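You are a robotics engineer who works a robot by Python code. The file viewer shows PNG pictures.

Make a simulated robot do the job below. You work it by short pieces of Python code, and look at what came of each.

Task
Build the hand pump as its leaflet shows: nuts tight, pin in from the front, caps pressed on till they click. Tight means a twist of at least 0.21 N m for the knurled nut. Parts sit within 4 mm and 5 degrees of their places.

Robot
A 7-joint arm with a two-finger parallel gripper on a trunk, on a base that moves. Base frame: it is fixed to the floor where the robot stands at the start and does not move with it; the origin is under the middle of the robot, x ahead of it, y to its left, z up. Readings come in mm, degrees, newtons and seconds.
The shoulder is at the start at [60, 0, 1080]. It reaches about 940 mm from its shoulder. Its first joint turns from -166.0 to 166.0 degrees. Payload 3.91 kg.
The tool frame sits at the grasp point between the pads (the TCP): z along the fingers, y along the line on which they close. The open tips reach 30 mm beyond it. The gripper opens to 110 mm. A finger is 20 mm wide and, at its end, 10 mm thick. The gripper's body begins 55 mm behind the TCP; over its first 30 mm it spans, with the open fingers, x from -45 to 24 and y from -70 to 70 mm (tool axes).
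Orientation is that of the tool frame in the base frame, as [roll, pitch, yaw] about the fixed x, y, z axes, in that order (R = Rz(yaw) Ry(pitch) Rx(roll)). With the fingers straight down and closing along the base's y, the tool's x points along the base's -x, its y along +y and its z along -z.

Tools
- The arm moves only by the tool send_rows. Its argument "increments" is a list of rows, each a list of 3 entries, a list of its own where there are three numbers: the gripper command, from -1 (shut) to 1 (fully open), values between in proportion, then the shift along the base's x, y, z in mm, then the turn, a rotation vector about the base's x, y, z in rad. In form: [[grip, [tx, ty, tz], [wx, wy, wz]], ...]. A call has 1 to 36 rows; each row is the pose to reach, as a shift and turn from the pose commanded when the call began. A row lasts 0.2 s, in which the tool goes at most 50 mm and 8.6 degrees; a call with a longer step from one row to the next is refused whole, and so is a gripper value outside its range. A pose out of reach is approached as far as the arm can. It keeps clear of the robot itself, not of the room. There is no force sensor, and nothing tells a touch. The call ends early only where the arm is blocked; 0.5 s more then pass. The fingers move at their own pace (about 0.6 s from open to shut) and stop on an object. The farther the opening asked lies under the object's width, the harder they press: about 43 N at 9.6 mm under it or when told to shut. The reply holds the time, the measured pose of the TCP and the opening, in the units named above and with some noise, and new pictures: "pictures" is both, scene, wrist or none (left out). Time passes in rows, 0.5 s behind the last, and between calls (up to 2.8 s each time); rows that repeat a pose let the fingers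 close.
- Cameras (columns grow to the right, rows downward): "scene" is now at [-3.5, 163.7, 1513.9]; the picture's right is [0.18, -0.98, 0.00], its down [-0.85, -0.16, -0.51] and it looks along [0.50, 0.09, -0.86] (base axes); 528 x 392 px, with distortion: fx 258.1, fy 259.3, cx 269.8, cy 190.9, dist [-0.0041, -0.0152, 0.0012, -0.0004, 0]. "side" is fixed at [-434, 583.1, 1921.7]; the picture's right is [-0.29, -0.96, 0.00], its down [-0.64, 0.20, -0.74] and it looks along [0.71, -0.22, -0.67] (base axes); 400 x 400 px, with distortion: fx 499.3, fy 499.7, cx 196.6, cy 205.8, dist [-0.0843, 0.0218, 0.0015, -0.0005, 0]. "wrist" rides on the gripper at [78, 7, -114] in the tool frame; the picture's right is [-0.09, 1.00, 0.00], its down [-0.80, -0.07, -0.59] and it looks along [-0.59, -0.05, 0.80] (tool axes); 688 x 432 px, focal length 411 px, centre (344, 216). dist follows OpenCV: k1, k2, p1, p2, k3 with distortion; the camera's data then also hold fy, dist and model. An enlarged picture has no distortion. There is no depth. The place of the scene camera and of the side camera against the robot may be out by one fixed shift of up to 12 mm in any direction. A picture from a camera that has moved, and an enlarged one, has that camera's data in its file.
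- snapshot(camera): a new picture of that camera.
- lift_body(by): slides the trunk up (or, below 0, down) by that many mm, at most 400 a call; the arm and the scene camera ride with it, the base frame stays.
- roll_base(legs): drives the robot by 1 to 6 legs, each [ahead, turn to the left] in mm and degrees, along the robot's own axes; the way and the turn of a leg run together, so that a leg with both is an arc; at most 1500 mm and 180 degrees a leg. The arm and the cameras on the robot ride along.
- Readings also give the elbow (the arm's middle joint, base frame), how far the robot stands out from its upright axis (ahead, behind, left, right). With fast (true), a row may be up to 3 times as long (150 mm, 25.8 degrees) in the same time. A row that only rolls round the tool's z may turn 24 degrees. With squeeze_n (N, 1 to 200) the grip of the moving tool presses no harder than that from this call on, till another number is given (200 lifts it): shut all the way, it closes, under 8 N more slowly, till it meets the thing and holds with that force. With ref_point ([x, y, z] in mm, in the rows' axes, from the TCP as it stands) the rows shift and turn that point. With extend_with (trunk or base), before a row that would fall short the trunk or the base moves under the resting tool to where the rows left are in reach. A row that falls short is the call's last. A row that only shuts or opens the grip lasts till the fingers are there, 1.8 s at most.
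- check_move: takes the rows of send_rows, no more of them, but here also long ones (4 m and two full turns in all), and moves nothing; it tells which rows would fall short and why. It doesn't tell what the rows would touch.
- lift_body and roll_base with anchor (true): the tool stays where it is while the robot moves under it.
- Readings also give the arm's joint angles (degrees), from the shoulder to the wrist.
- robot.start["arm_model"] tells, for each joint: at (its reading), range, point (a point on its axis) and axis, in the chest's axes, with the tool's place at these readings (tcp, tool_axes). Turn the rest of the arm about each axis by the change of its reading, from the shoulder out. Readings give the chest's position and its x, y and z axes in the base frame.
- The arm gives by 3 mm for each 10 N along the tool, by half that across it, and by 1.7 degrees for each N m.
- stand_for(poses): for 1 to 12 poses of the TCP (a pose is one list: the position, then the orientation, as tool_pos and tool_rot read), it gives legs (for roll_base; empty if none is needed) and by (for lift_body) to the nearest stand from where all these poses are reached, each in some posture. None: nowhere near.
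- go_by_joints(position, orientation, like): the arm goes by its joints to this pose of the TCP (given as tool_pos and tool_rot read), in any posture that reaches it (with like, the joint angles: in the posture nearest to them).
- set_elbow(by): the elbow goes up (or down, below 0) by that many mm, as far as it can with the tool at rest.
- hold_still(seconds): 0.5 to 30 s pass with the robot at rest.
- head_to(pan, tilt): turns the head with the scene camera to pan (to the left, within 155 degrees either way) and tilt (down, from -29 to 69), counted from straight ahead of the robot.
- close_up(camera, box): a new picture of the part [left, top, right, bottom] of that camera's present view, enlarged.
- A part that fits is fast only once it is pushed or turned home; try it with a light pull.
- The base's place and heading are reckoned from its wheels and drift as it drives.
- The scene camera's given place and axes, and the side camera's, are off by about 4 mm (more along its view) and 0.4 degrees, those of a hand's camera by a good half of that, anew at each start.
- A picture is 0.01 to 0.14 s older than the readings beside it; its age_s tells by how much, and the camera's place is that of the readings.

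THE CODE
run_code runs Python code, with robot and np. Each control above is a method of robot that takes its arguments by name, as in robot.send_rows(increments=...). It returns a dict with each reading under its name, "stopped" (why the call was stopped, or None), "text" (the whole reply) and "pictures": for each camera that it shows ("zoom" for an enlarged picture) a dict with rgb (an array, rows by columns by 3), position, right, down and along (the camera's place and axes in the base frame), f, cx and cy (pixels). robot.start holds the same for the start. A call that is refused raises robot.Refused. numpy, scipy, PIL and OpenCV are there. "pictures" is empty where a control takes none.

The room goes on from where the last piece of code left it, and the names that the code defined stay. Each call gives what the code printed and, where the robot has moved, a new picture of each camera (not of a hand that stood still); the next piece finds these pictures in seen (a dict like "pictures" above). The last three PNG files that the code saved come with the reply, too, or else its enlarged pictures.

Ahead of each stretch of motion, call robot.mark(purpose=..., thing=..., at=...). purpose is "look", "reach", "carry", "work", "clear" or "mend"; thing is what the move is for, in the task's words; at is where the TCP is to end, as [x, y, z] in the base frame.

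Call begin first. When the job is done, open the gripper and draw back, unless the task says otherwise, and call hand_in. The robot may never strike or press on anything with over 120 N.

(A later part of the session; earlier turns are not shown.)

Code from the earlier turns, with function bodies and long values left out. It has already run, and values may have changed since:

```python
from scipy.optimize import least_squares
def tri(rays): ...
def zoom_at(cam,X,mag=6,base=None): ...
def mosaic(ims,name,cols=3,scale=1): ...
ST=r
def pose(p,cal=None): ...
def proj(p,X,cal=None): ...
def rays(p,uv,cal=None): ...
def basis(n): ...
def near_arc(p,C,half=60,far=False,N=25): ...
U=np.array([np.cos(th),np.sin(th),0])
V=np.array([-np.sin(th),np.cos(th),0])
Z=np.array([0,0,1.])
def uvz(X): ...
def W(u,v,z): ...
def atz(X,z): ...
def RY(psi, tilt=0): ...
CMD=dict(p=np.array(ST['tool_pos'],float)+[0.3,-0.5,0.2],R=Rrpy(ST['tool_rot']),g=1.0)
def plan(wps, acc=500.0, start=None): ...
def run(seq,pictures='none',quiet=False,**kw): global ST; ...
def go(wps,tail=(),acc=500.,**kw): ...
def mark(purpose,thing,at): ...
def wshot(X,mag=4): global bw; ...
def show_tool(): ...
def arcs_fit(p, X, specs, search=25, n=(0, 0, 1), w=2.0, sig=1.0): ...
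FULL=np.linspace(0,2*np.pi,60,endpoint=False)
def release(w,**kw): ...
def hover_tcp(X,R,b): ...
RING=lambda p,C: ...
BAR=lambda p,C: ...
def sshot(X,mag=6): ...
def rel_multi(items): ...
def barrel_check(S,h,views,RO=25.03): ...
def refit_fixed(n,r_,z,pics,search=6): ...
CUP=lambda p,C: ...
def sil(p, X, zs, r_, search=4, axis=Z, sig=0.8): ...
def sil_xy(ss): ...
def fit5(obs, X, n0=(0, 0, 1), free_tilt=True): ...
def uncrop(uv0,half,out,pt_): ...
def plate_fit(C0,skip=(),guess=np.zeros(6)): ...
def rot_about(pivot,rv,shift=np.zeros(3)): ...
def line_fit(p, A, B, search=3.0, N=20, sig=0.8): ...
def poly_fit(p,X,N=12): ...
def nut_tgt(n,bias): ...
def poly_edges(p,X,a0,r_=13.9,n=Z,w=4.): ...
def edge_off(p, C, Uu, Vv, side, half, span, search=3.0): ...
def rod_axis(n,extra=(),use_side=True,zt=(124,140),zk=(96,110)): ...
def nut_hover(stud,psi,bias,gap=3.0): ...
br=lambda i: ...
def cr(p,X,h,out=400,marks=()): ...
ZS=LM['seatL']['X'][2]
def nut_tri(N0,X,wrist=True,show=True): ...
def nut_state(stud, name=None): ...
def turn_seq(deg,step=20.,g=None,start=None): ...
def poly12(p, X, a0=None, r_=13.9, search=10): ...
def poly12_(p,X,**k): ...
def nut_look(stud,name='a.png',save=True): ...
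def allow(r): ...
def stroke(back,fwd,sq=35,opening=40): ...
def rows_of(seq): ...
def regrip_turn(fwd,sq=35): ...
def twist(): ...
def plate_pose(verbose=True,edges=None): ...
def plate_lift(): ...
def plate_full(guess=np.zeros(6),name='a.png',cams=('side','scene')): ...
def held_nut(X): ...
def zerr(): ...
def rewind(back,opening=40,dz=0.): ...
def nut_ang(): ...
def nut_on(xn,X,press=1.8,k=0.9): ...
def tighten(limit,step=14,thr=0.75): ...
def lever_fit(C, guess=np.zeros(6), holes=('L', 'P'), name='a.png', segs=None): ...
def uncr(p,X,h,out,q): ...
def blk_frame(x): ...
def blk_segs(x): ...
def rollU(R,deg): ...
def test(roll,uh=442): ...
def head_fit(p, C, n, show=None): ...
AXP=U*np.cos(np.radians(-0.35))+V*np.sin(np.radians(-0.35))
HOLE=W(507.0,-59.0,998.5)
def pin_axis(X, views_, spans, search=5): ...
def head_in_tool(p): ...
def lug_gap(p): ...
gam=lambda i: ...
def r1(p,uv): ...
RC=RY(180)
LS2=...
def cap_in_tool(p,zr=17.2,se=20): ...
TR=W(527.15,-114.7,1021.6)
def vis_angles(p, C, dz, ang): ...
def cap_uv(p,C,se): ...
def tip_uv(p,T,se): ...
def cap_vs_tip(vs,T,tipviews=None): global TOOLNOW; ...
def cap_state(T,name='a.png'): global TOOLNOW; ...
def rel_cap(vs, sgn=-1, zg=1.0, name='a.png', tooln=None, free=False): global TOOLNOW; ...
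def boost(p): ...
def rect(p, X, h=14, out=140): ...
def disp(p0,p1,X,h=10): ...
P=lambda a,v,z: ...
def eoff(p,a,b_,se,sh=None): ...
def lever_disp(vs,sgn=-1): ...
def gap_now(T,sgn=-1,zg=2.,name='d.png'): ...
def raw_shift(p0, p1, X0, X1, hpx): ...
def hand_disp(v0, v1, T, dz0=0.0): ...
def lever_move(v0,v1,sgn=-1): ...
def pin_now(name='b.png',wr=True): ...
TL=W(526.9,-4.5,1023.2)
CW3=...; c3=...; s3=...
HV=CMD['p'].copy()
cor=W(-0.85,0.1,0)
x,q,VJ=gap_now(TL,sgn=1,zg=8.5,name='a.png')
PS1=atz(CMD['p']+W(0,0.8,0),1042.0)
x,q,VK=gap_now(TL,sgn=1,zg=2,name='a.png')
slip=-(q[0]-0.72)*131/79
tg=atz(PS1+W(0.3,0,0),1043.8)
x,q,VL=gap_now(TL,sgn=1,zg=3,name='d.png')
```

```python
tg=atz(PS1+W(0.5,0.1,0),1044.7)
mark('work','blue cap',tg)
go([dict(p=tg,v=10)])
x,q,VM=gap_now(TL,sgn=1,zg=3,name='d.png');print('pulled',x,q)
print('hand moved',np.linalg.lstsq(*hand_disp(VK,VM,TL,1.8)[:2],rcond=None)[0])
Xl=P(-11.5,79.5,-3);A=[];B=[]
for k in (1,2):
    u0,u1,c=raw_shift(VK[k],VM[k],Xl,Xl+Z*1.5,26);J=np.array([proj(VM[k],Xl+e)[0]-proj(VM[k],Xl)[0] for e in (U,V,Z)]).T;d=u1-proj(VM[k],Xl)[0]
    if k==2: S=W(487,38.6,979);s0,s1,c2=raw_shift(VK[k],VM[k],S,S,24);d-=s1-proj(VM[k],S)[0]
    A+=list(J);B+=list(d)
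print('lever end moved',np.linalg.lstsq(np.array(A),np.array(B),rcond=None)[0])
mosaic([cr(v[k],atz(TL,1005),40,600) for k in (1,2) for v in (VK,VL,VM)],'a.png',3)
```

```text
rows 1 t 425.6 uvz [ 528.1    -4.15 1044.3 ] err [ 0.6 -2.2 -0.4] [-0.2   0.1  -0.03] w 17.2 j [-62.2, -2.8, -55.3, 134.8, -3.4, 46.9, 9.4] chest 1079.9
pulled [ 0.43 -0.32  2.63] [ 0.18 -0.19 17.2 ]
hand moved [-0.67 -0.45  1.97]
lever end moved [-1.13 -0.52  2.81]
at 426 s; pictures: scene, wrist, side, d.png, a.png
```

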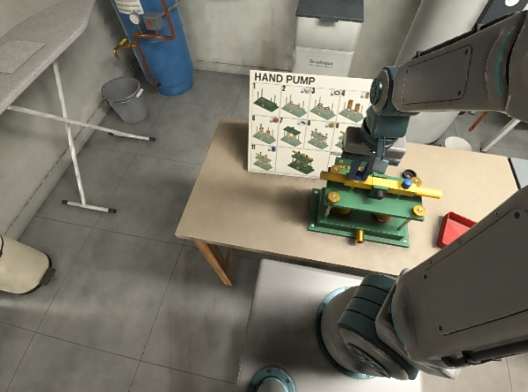

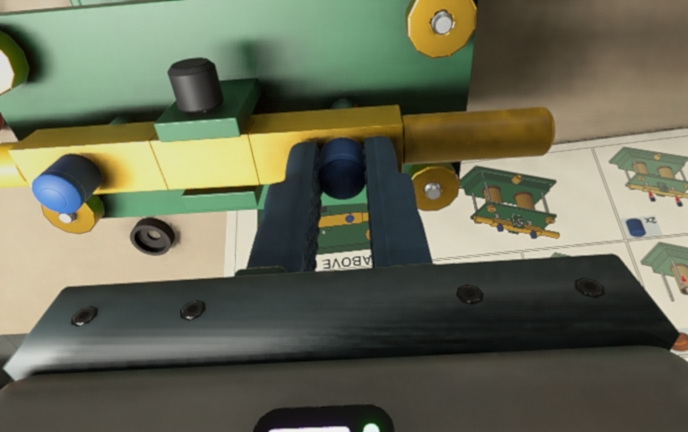

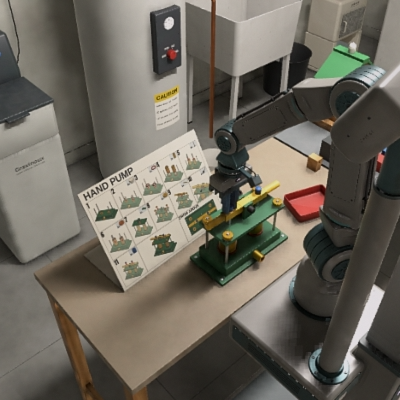

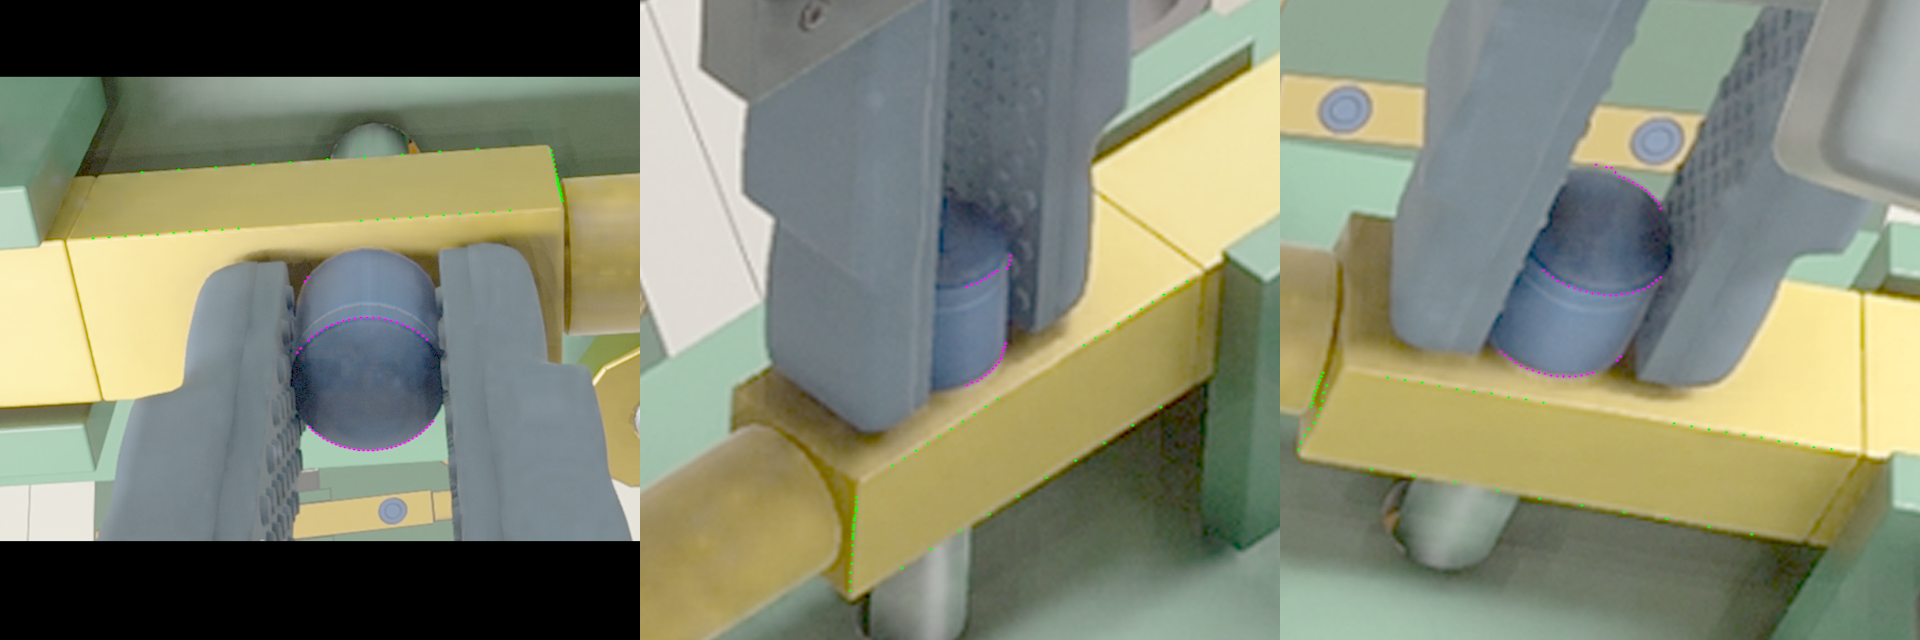

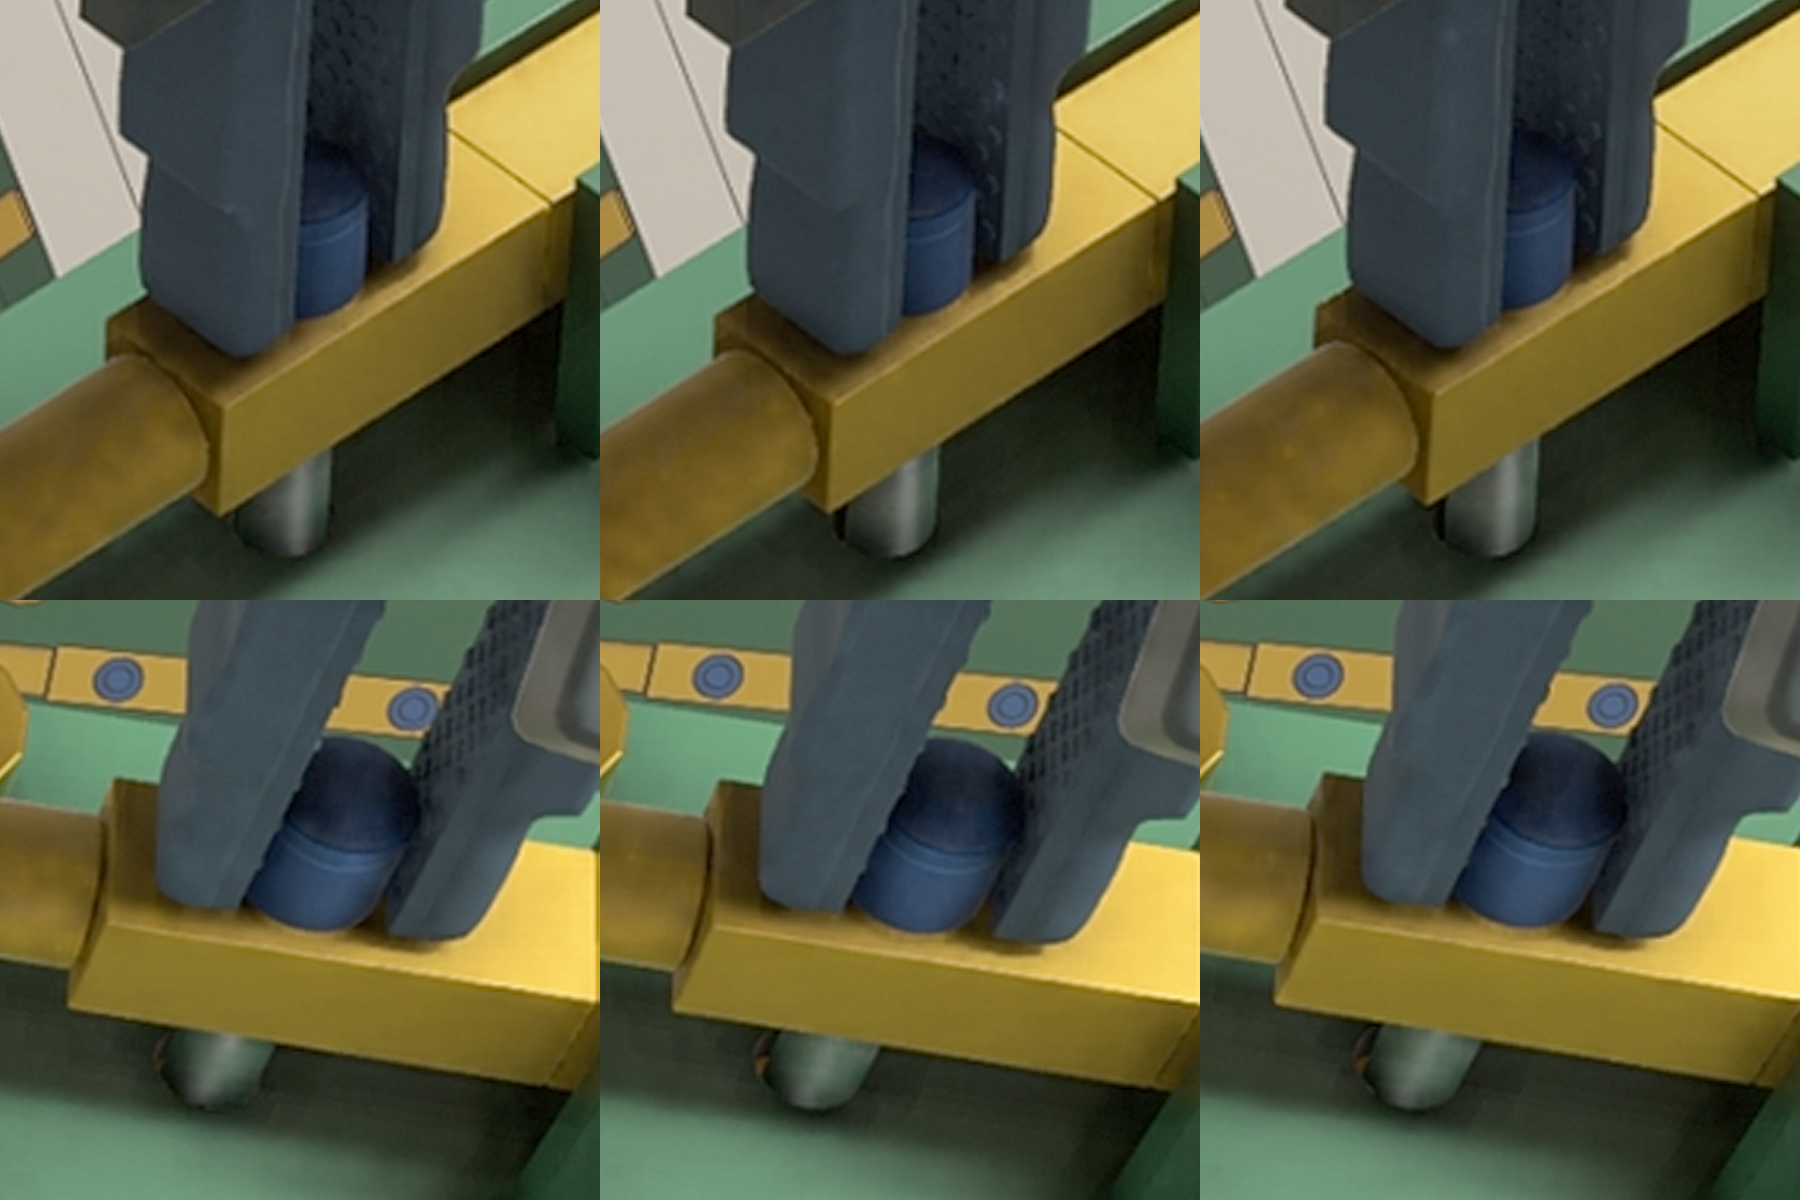

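```python
tg=atz(PS1+W(0.3,0.2,0),1040.4)
mark('work','blue cap',tg)
go([dict(p=tg,v=15)])
p0=CMD['p'].copy();mark('clear','blue cap',atz(p0,1075))
run(release(32))
go([dict(p=atz(p0,1075),v=120)])
xp_=pin_now('a.png')
X=W(527.45,-59.44,ZS+123)
mosaic([zoom_at('side',X,6),sshot(X,6)],'b.png',cols=2,scale=1.8)
```

```text
rows 2 t 426.2 uvz [ 528.42   -3.42 1041.9 ] err [ 1.12 -1.57  1.5 ] [-0.2   0.1  -0.03] w 17.2 j [-62.1, -2.2, -55.4, 134.9, -2.8, 46.4, 8.7] chest 1080.1
rows 1 t 426.9 uvz [ 528.39   -3.73 1041.4 ] err [ 1.09 -1.88  1.  ] [-0.2   0.1  -0.03] w 31.8 j [-62.1, -2.1, -55.5, 134.9, -2.6, 46.3, 8.5] chest 1079.9
rows 3 t 428.1 uvz [ 528.91   -3.31 1076.3 ] err [ 1.61 -1.46  1.3 ] [-0.2   0.1  -0.03] w 31.8 j [-61.4, -7.9, -52.0, 131.8, -8.0, 53.3, 14.5] chest 1080.0
pin head face [-18.38  -0.03  -1.11] [0.25 0.19 0.17] fixed only [-19.07   0.51  -0.21]
at 428 s; pictures: scene, wrist, side, a.png, b.png
```

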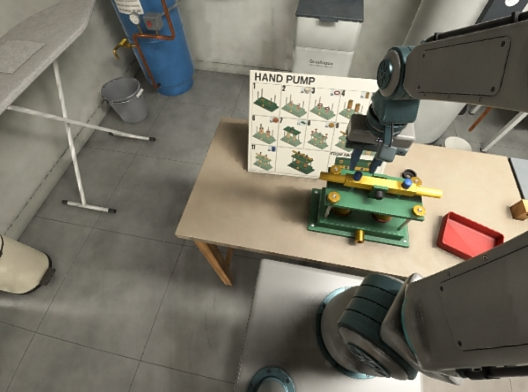

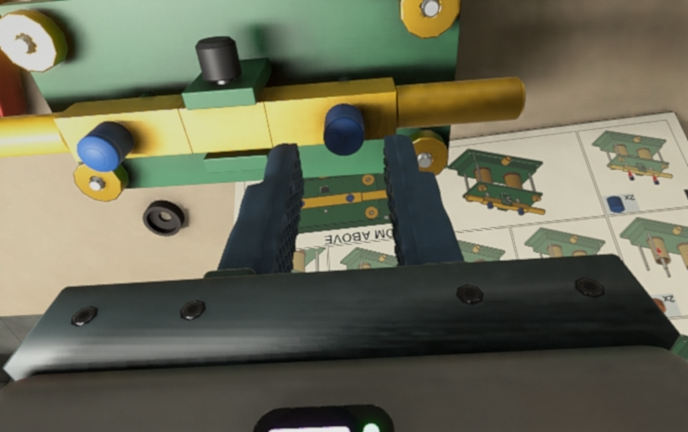

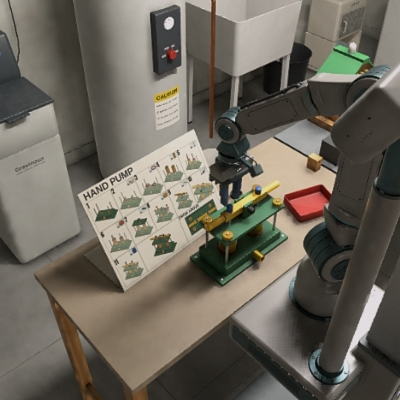

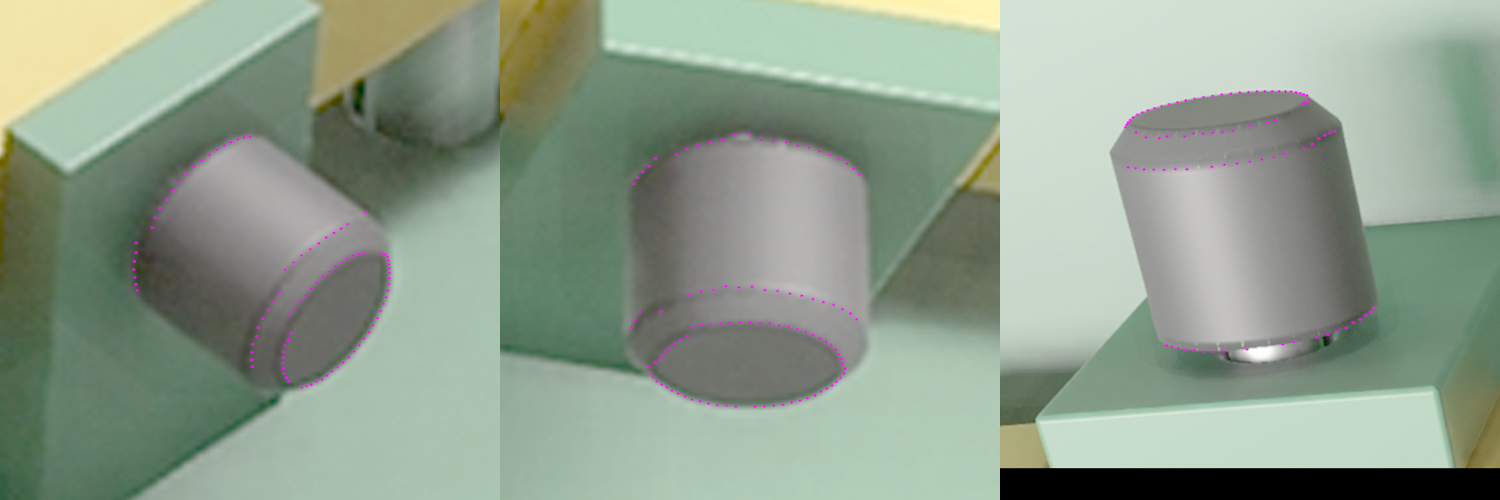

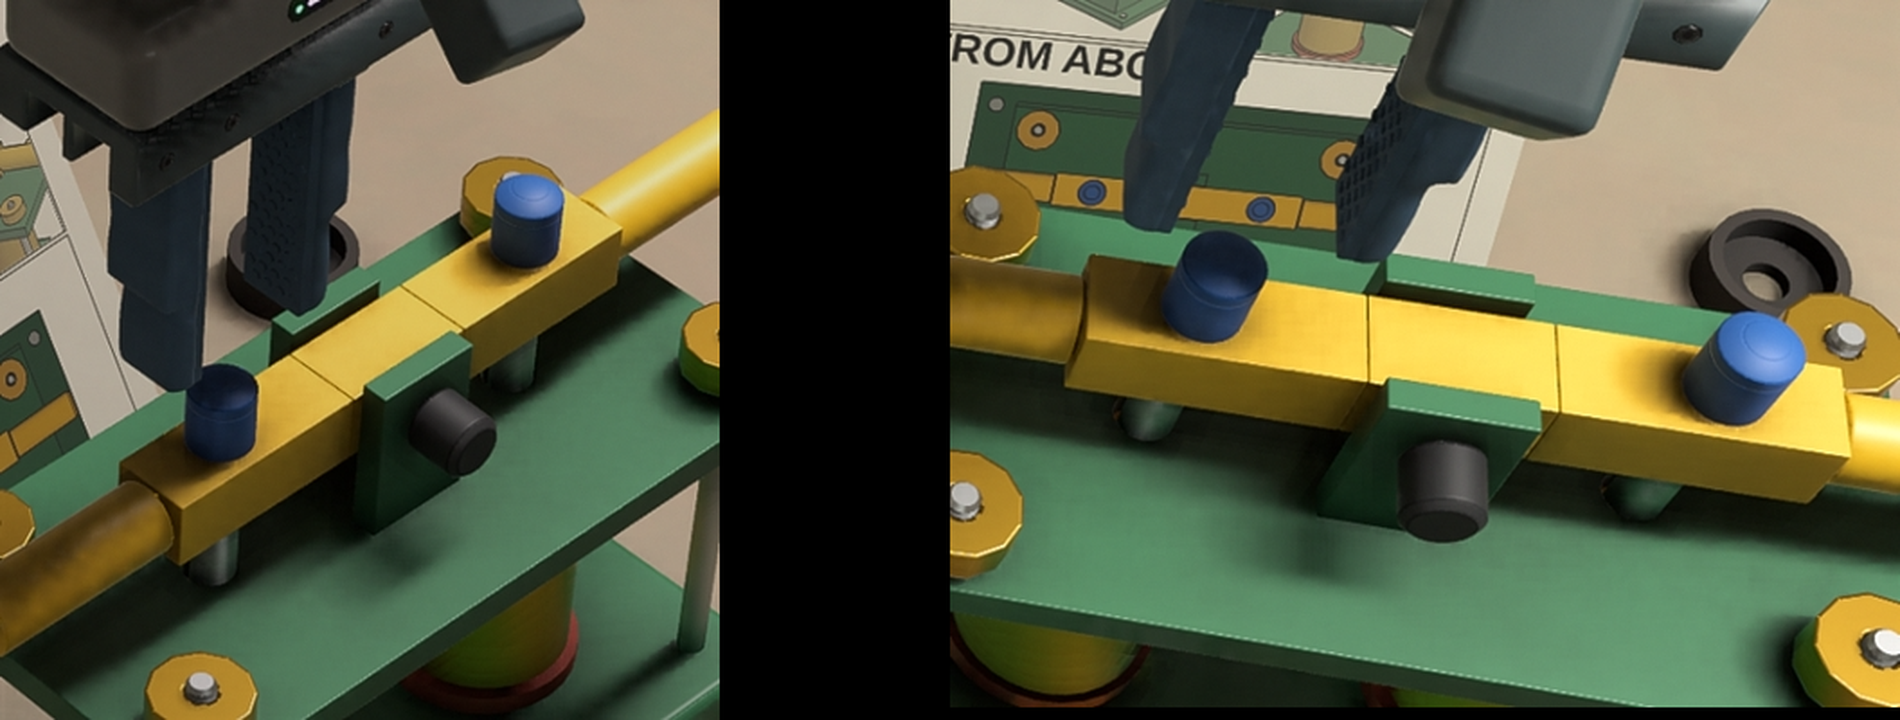

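```python
for roll in (0,10,20):
    RN=rollU(RY(179.65),roll);off=RN@np.array([0,0,21.])
    N0=W(474.5,-59.0+1.4,997.5)-off;N1=W(481.8,-59.0+1.4,997.5)-off
    wps=[dict(p=W(490,uvz(N0)[1]+12,1075),R=RN,g=-1,r=35),dict(p=N0+Z*22,r=10),dict(p=N0,v=100)]
    seq=plan(wps);t=robot.check_move(increments=rows_of(seq))['text'];print(roll,len(seq),t)
    if t.startswith('every'): break
for g_,x_,R_ in seq: print(round(g_,2),np.round(uvz(x_+R_@[-10,0,30])),end=' ')
```

```text
0 6 every row is in reach
-0.49 [ 533.   -7. 1045.] -0.71 [ 518.  -24. 1045.] -1.0 [ 497.  -48. 1035.] -1.0 [ 486.  -56. 1013.] -1.0 [484. -58. 996.] -1.0 [484. -58. 988.]
at 428 s; pictures: scene, wrist, side
```

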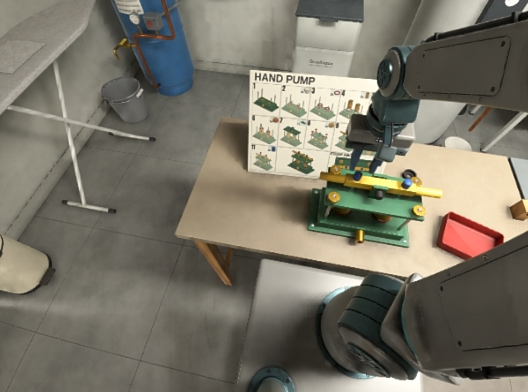

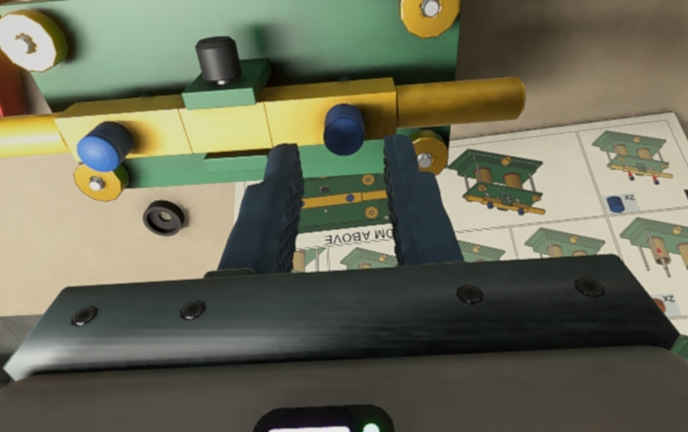

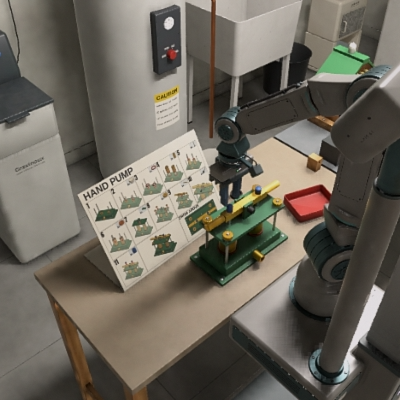

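```python
RN=rollU(RY(179.65),12);off=RN@np.array([0,0,21.])
N0=W(473,-57.6,997.5)-off;N1=W(481.8,-57.6,997.5)-off
wps=[dict(p=W(478,uvz(N0)[1]+8,1072),R=RN,g=-1,r=25),dict(p=N0+Z*25,r=8,v=140),dict(p=N0,v=80)]
seq=plan(wps);t=robot.check_move(increments=rows_of(seq))['text'];print(t)
for g_,x_,R_ in seq: print(round(g_,2),np.round(uvz(x_+R_@[-10,0,30])),end=' ')
if t.startswith('every'):
    mark('mend','pin',N1)
    run(seq)
    e=uvz(np.array(ST['tool_pos'])-CMD['p'])
    if np.abs(e).max()<2.6:
        go([dict(p=N1,v=15)])
    pt,Rt=show_tool()
    mosaic([cr(boost(zoom_at('side',HOLE,6)),HOLE-AXP*12,30,600),cr(boost(sshot(HOLE)),HOLE-AXP*12,30,600),cr(boost(wshot(HOLE-AXP*10,3)),HOLE-AXP*10,30,600)],'a.png',3)
```

```text
every row is in reach
-0.48 [ 532.   -7. 1045.] -0.66 [ 517.  -21. 1044.] -0.93 [ 496.  -41. 1041.] -1.0 [ 485.  -52. 1027.] -1.0 [ 483.  -56. 1010.] -1.0 [483. -56. 996.] -1.0 [483. -56. 989.] rows 7 t 429.9 uvz [ 472.78  -64.12 1016.6 ] err [-0.22 -2.15 -1.44] [-0.2   0.13  0.21] w 0.0 j [-65.4, -18.9, -72.3, 144.3, -9.2, 43.4, 1.4] chest 1079.5
rows 4 t 431.2 uvz [ 481.58  -62.79 1017.8 ] err [-0.22 -0.82 -0.24] [-0.3   0.43  0.01] w 0.0 j [-68.5, -17.7, -75.4, 142.9, -7.9, 43.6, 0.3] chest 1078.6
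tool [ 480.99  -63.51 1018.26] cmd-tool [ 0.81  1.55 -0.22] rot err [-0.11  0.45 -0.  ]
at 431 s; pictures: scene, wrist, side, a.png
```

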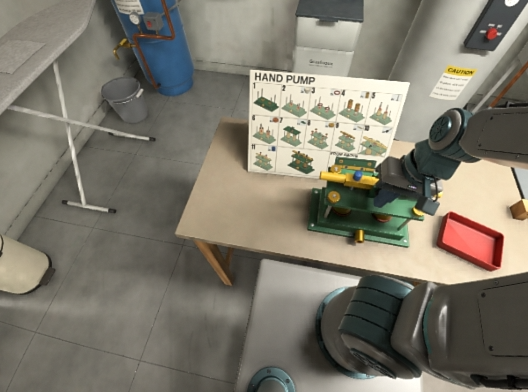

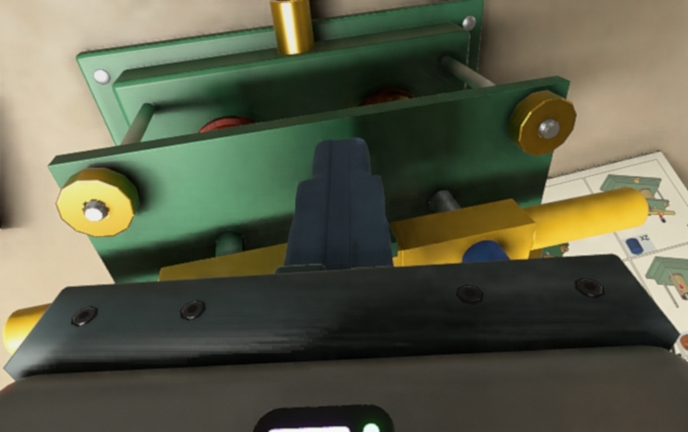

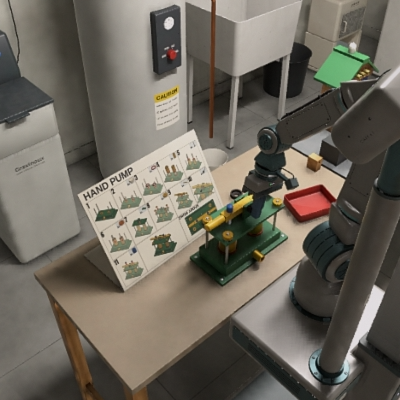

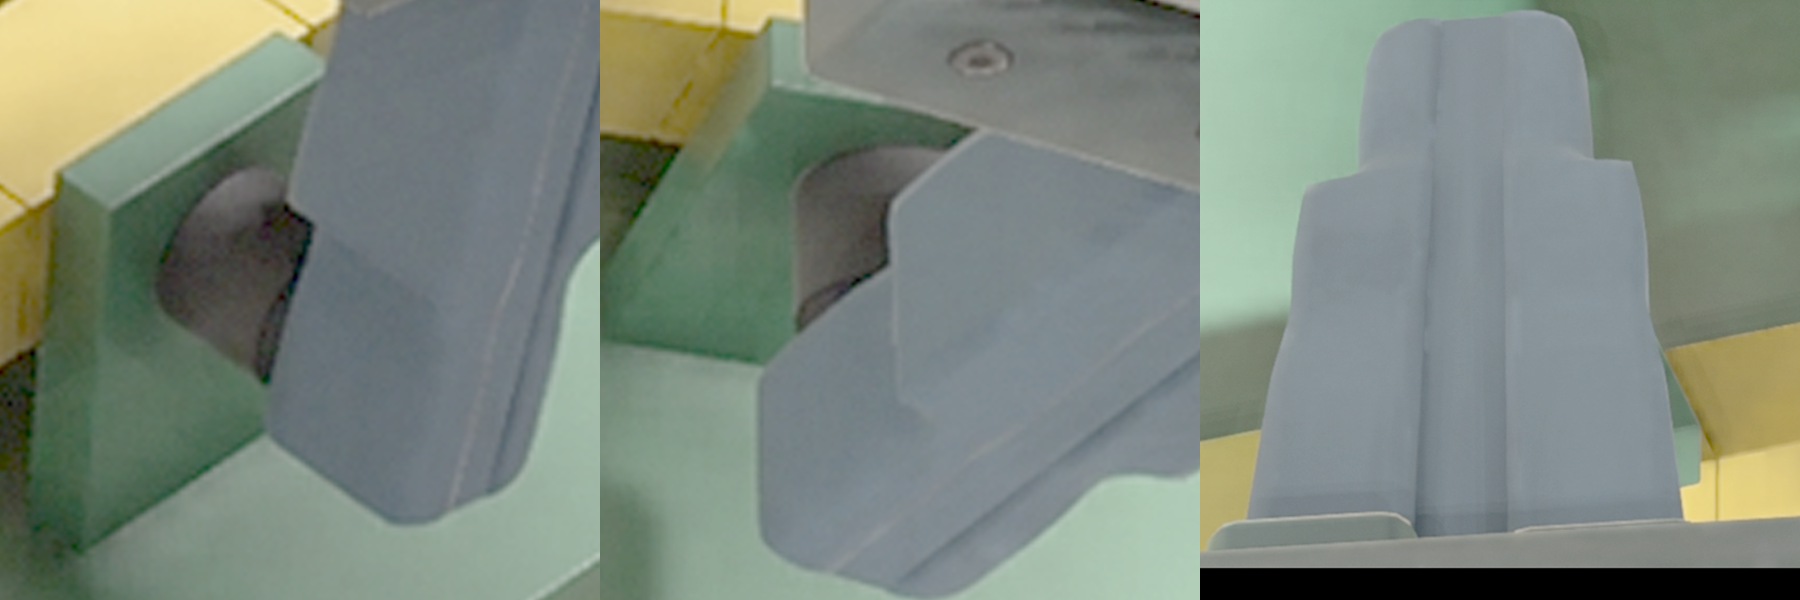

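```python
sN=zoom_at('side',HOLE,6);res_=[]
for p in (LS2,sN):
    o_,_=pose(p);a_,b_=basis(AXP);vd=o_-HOLE;a0=np.arctan2(vd@b_,vd@a_);near=a0+np.radians(np.linspace(-55,55,24))
    o=arcs_fit(boost(p),HOLE-AXP*0.5-Z*0.7,[(9.,0,near)],4,n=AXP,w=1.5,sig=0.8)
    A_=HOLE-Z*0.7;oo,dd=rays(p,o['E'])
    def f(s): 
        t=((A_+AXP*s[0]-oo)@AXP)/(dd@AXP);return np.linalg.norm(oo+dd*t[:,None]-(A_+AXP*s[0]),axis=1)-9
    res_.append(least_squares(f,[-0.5]).x[0])
print('inner edge along the axis: home',res_[0],'now',res_[1])
if res_[1]>res_[0]-0.5:
    p0=CMD['p'].copy();END=W(500,-250,1150)
    wps=[dict(p=p0-U*8+Z*3,r=4,v=60),dict(p=W(474,-78,1085),r=40),dict(p=END,R=RC,g=1)]
    seq=plan(wps);t=robot.check_move(increments=rows_of(seq))['text'];print(t)
    for g_,x_,R_ in seq: print(round(g_,2),np.round(uvz(x_+R_@[-10,0,30])),end=' ')
    if t.startswith('every'):
        mark('clear','pin',END);run(seq)
        xp_=pin_now('a.png',wr=False)
        X=W(527.45,-59.44,ZS+80)
        mosaic([zoom_at('side',X,3.2),sshot(X,3.2)],'b.png',cols=2,scale=1.8)
```

```text
inner edge along the axis: home -1.507369128980044 now -0.9274381797832152
every row is in reach
-1.0 [485. -56. 992.] -1.0 [ 484.  -60. 1008.] -1.0 [ 484.  -71. 1040.] -0.66 [ 488. -102. 1066.] -0.21 [ 494. -142. 1081.] 0.23 [ 500. -182. 1095.] 0.65 [ 505. -219. 1109.] 0.91 [ 509. -242. 1117.] 1.0 [ 510. -250. 1120.] rows 9 t 434.1 uvz [ 501.05 -251.15 1151.5 ] err [ 1.05 -1.15  1.5 ] [0.1  0.2  0.06] w 109.7 j [-54.4, -24.0, -74.4, 116.6, -24.4, 71.9, -10.5] chest 1080.1
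pin head face [-16.32  -0.63  -1.96] [0.17 0.17] fixed only [-16.32  -0.63  -1.96]
at 434 s; pictures: scene, wrist, side, a.png, b.png
```

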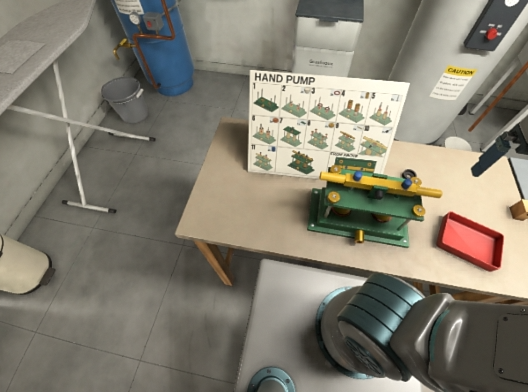

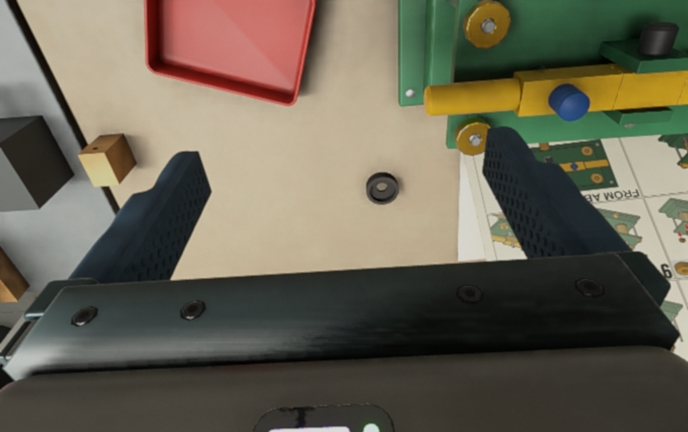

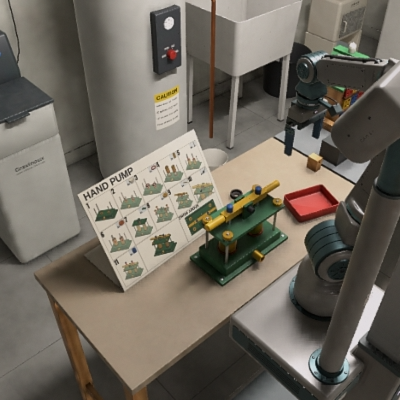

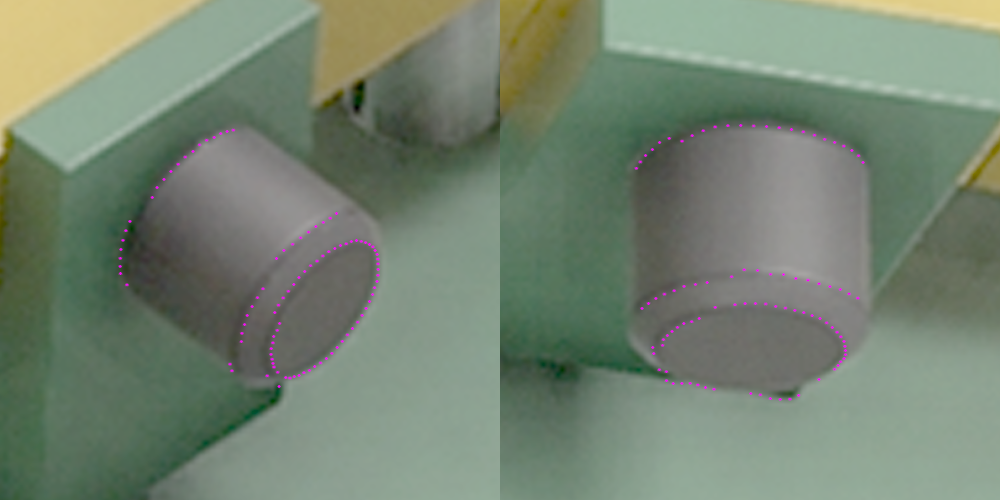

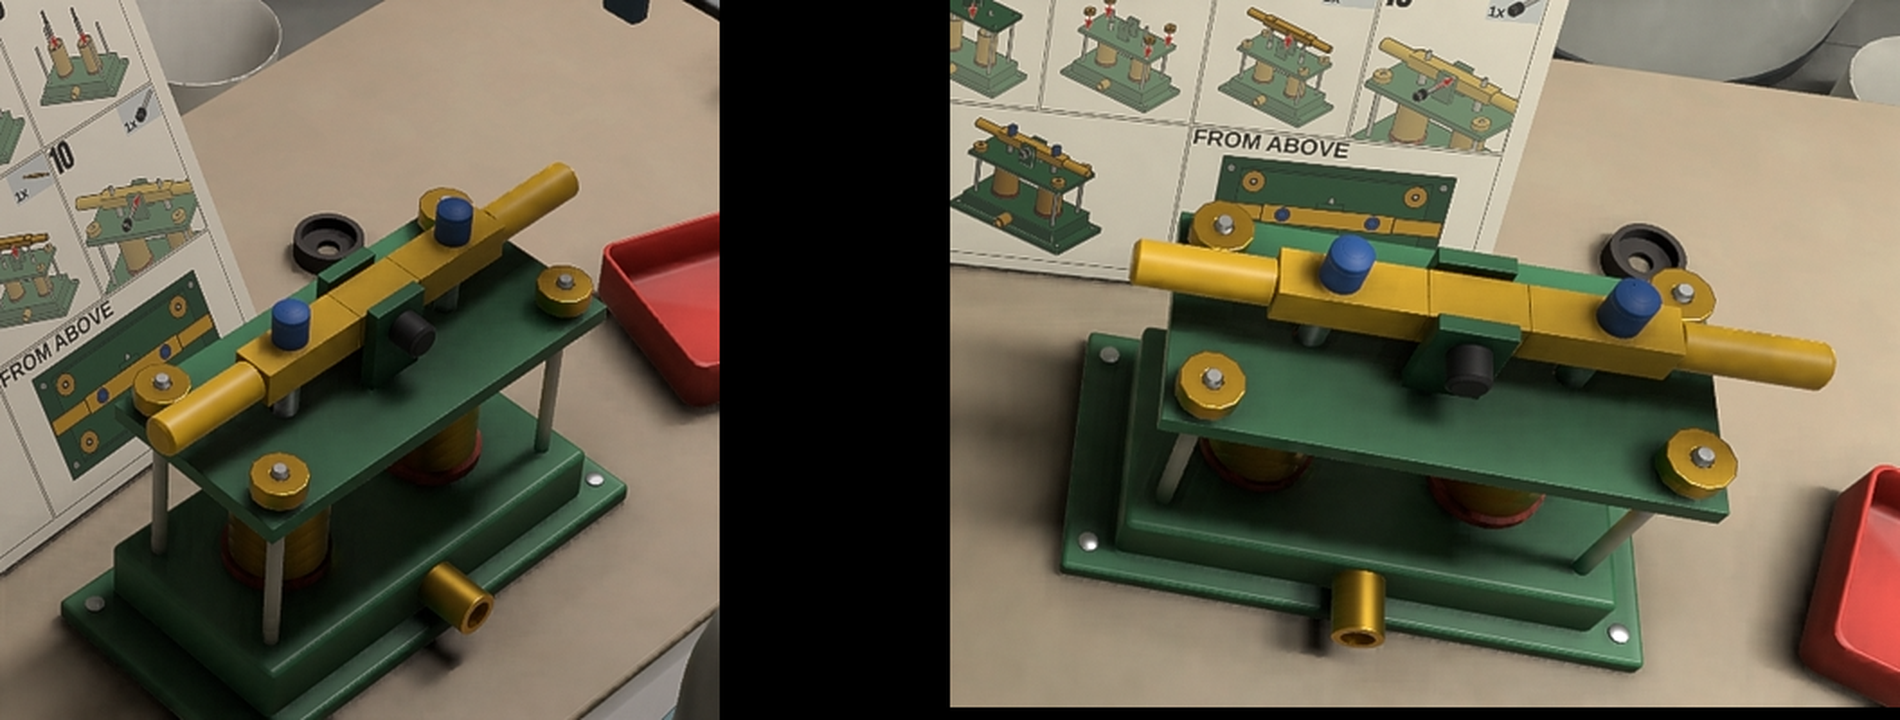

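```python
xl,_=lever_fit(W(527.45,-59.44,ZS+133),holes=(),name=None,segs=[((a,v0,z),(a,v1,z)) for a,z in ((-11.5,0),(-11.5,-19.5)) for v0,v1 in ((76,50),(45,25),(-25,-45),(-52,-76))]+[((-11.5,79.5,-2),(-11.5,79.5,-18)),((-11.5,-79.5,-2),(-11.5,-79.5,-18)),((11.5,25,0),(11.5,38,0)),((11.5,-22,0),(11.5,-36,0))])
for n,T in (('L',TL),('R',TR)):
    vs=[boost(zoom_at('side',T,6)),boost(sshot(T))]
    ob=[arcs_fit(p,atz(T,1011),[(9.,16,FULL),(9.,0,near_arc(p,T,80))],5,w=1.5,sig=0.8) for p in vs]
    x,res=tri([r1(o['p'],o['uv']) for o in ob]);print(n,'cap foot',uvz(x),np.round(res,2))
z=wshot(W(535,-75,1000),3.5);mosaic([boost(z)],'a.png',1,2)
```

```text
lever shift [-1.06 16.76 -0.06] rot [-0.02  0.23 -0.05] n 0 17 med px 0.08
L cap foot [ 526.82   -4.46 1010.48] [0.11 0.11]
R cap foot [ 526.67 -114.73 1010.03] [0.04 0.04]
at 434 s; pictures: a.png
```

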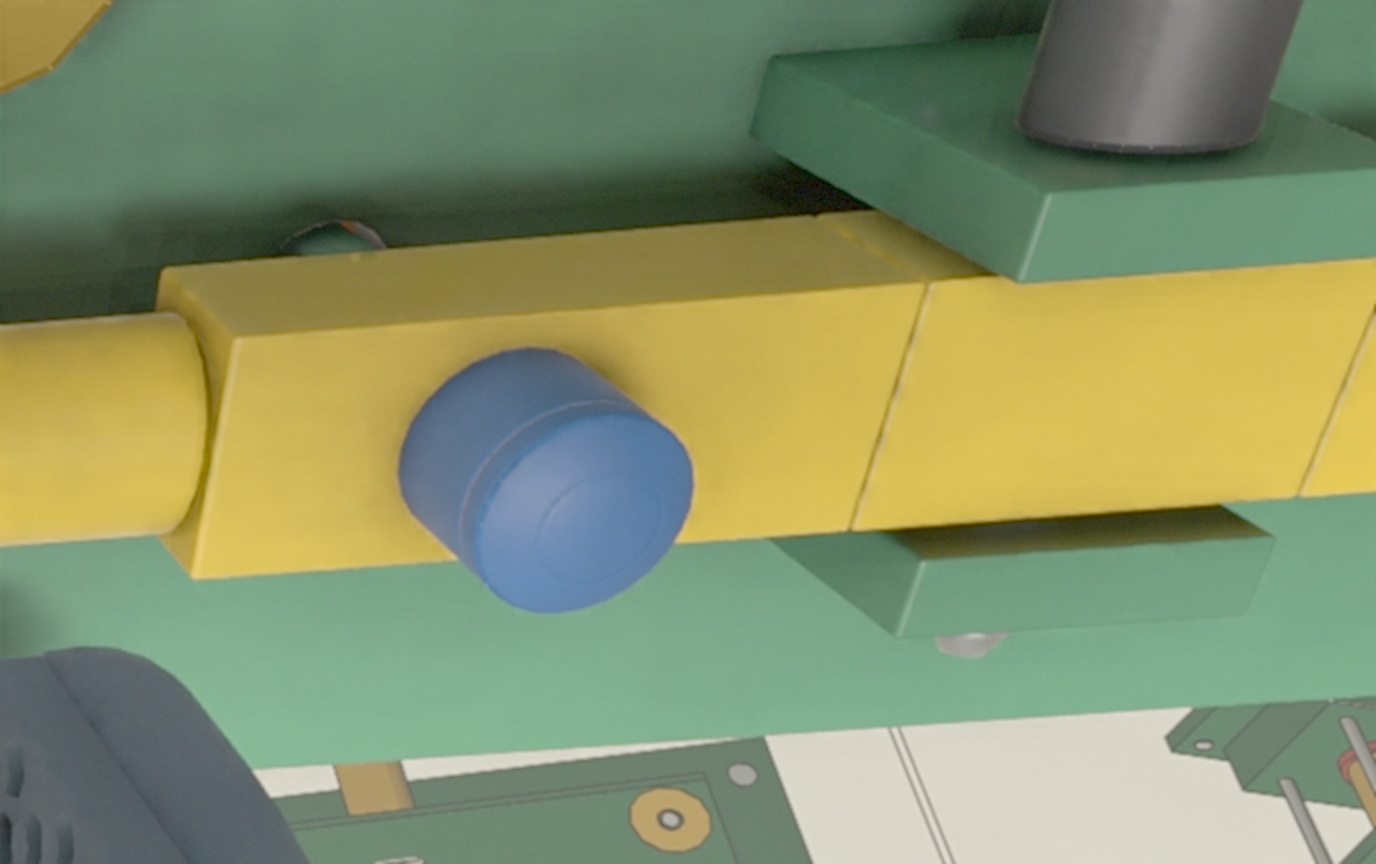

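Request:
hand_in()

```text
Handed in.
```

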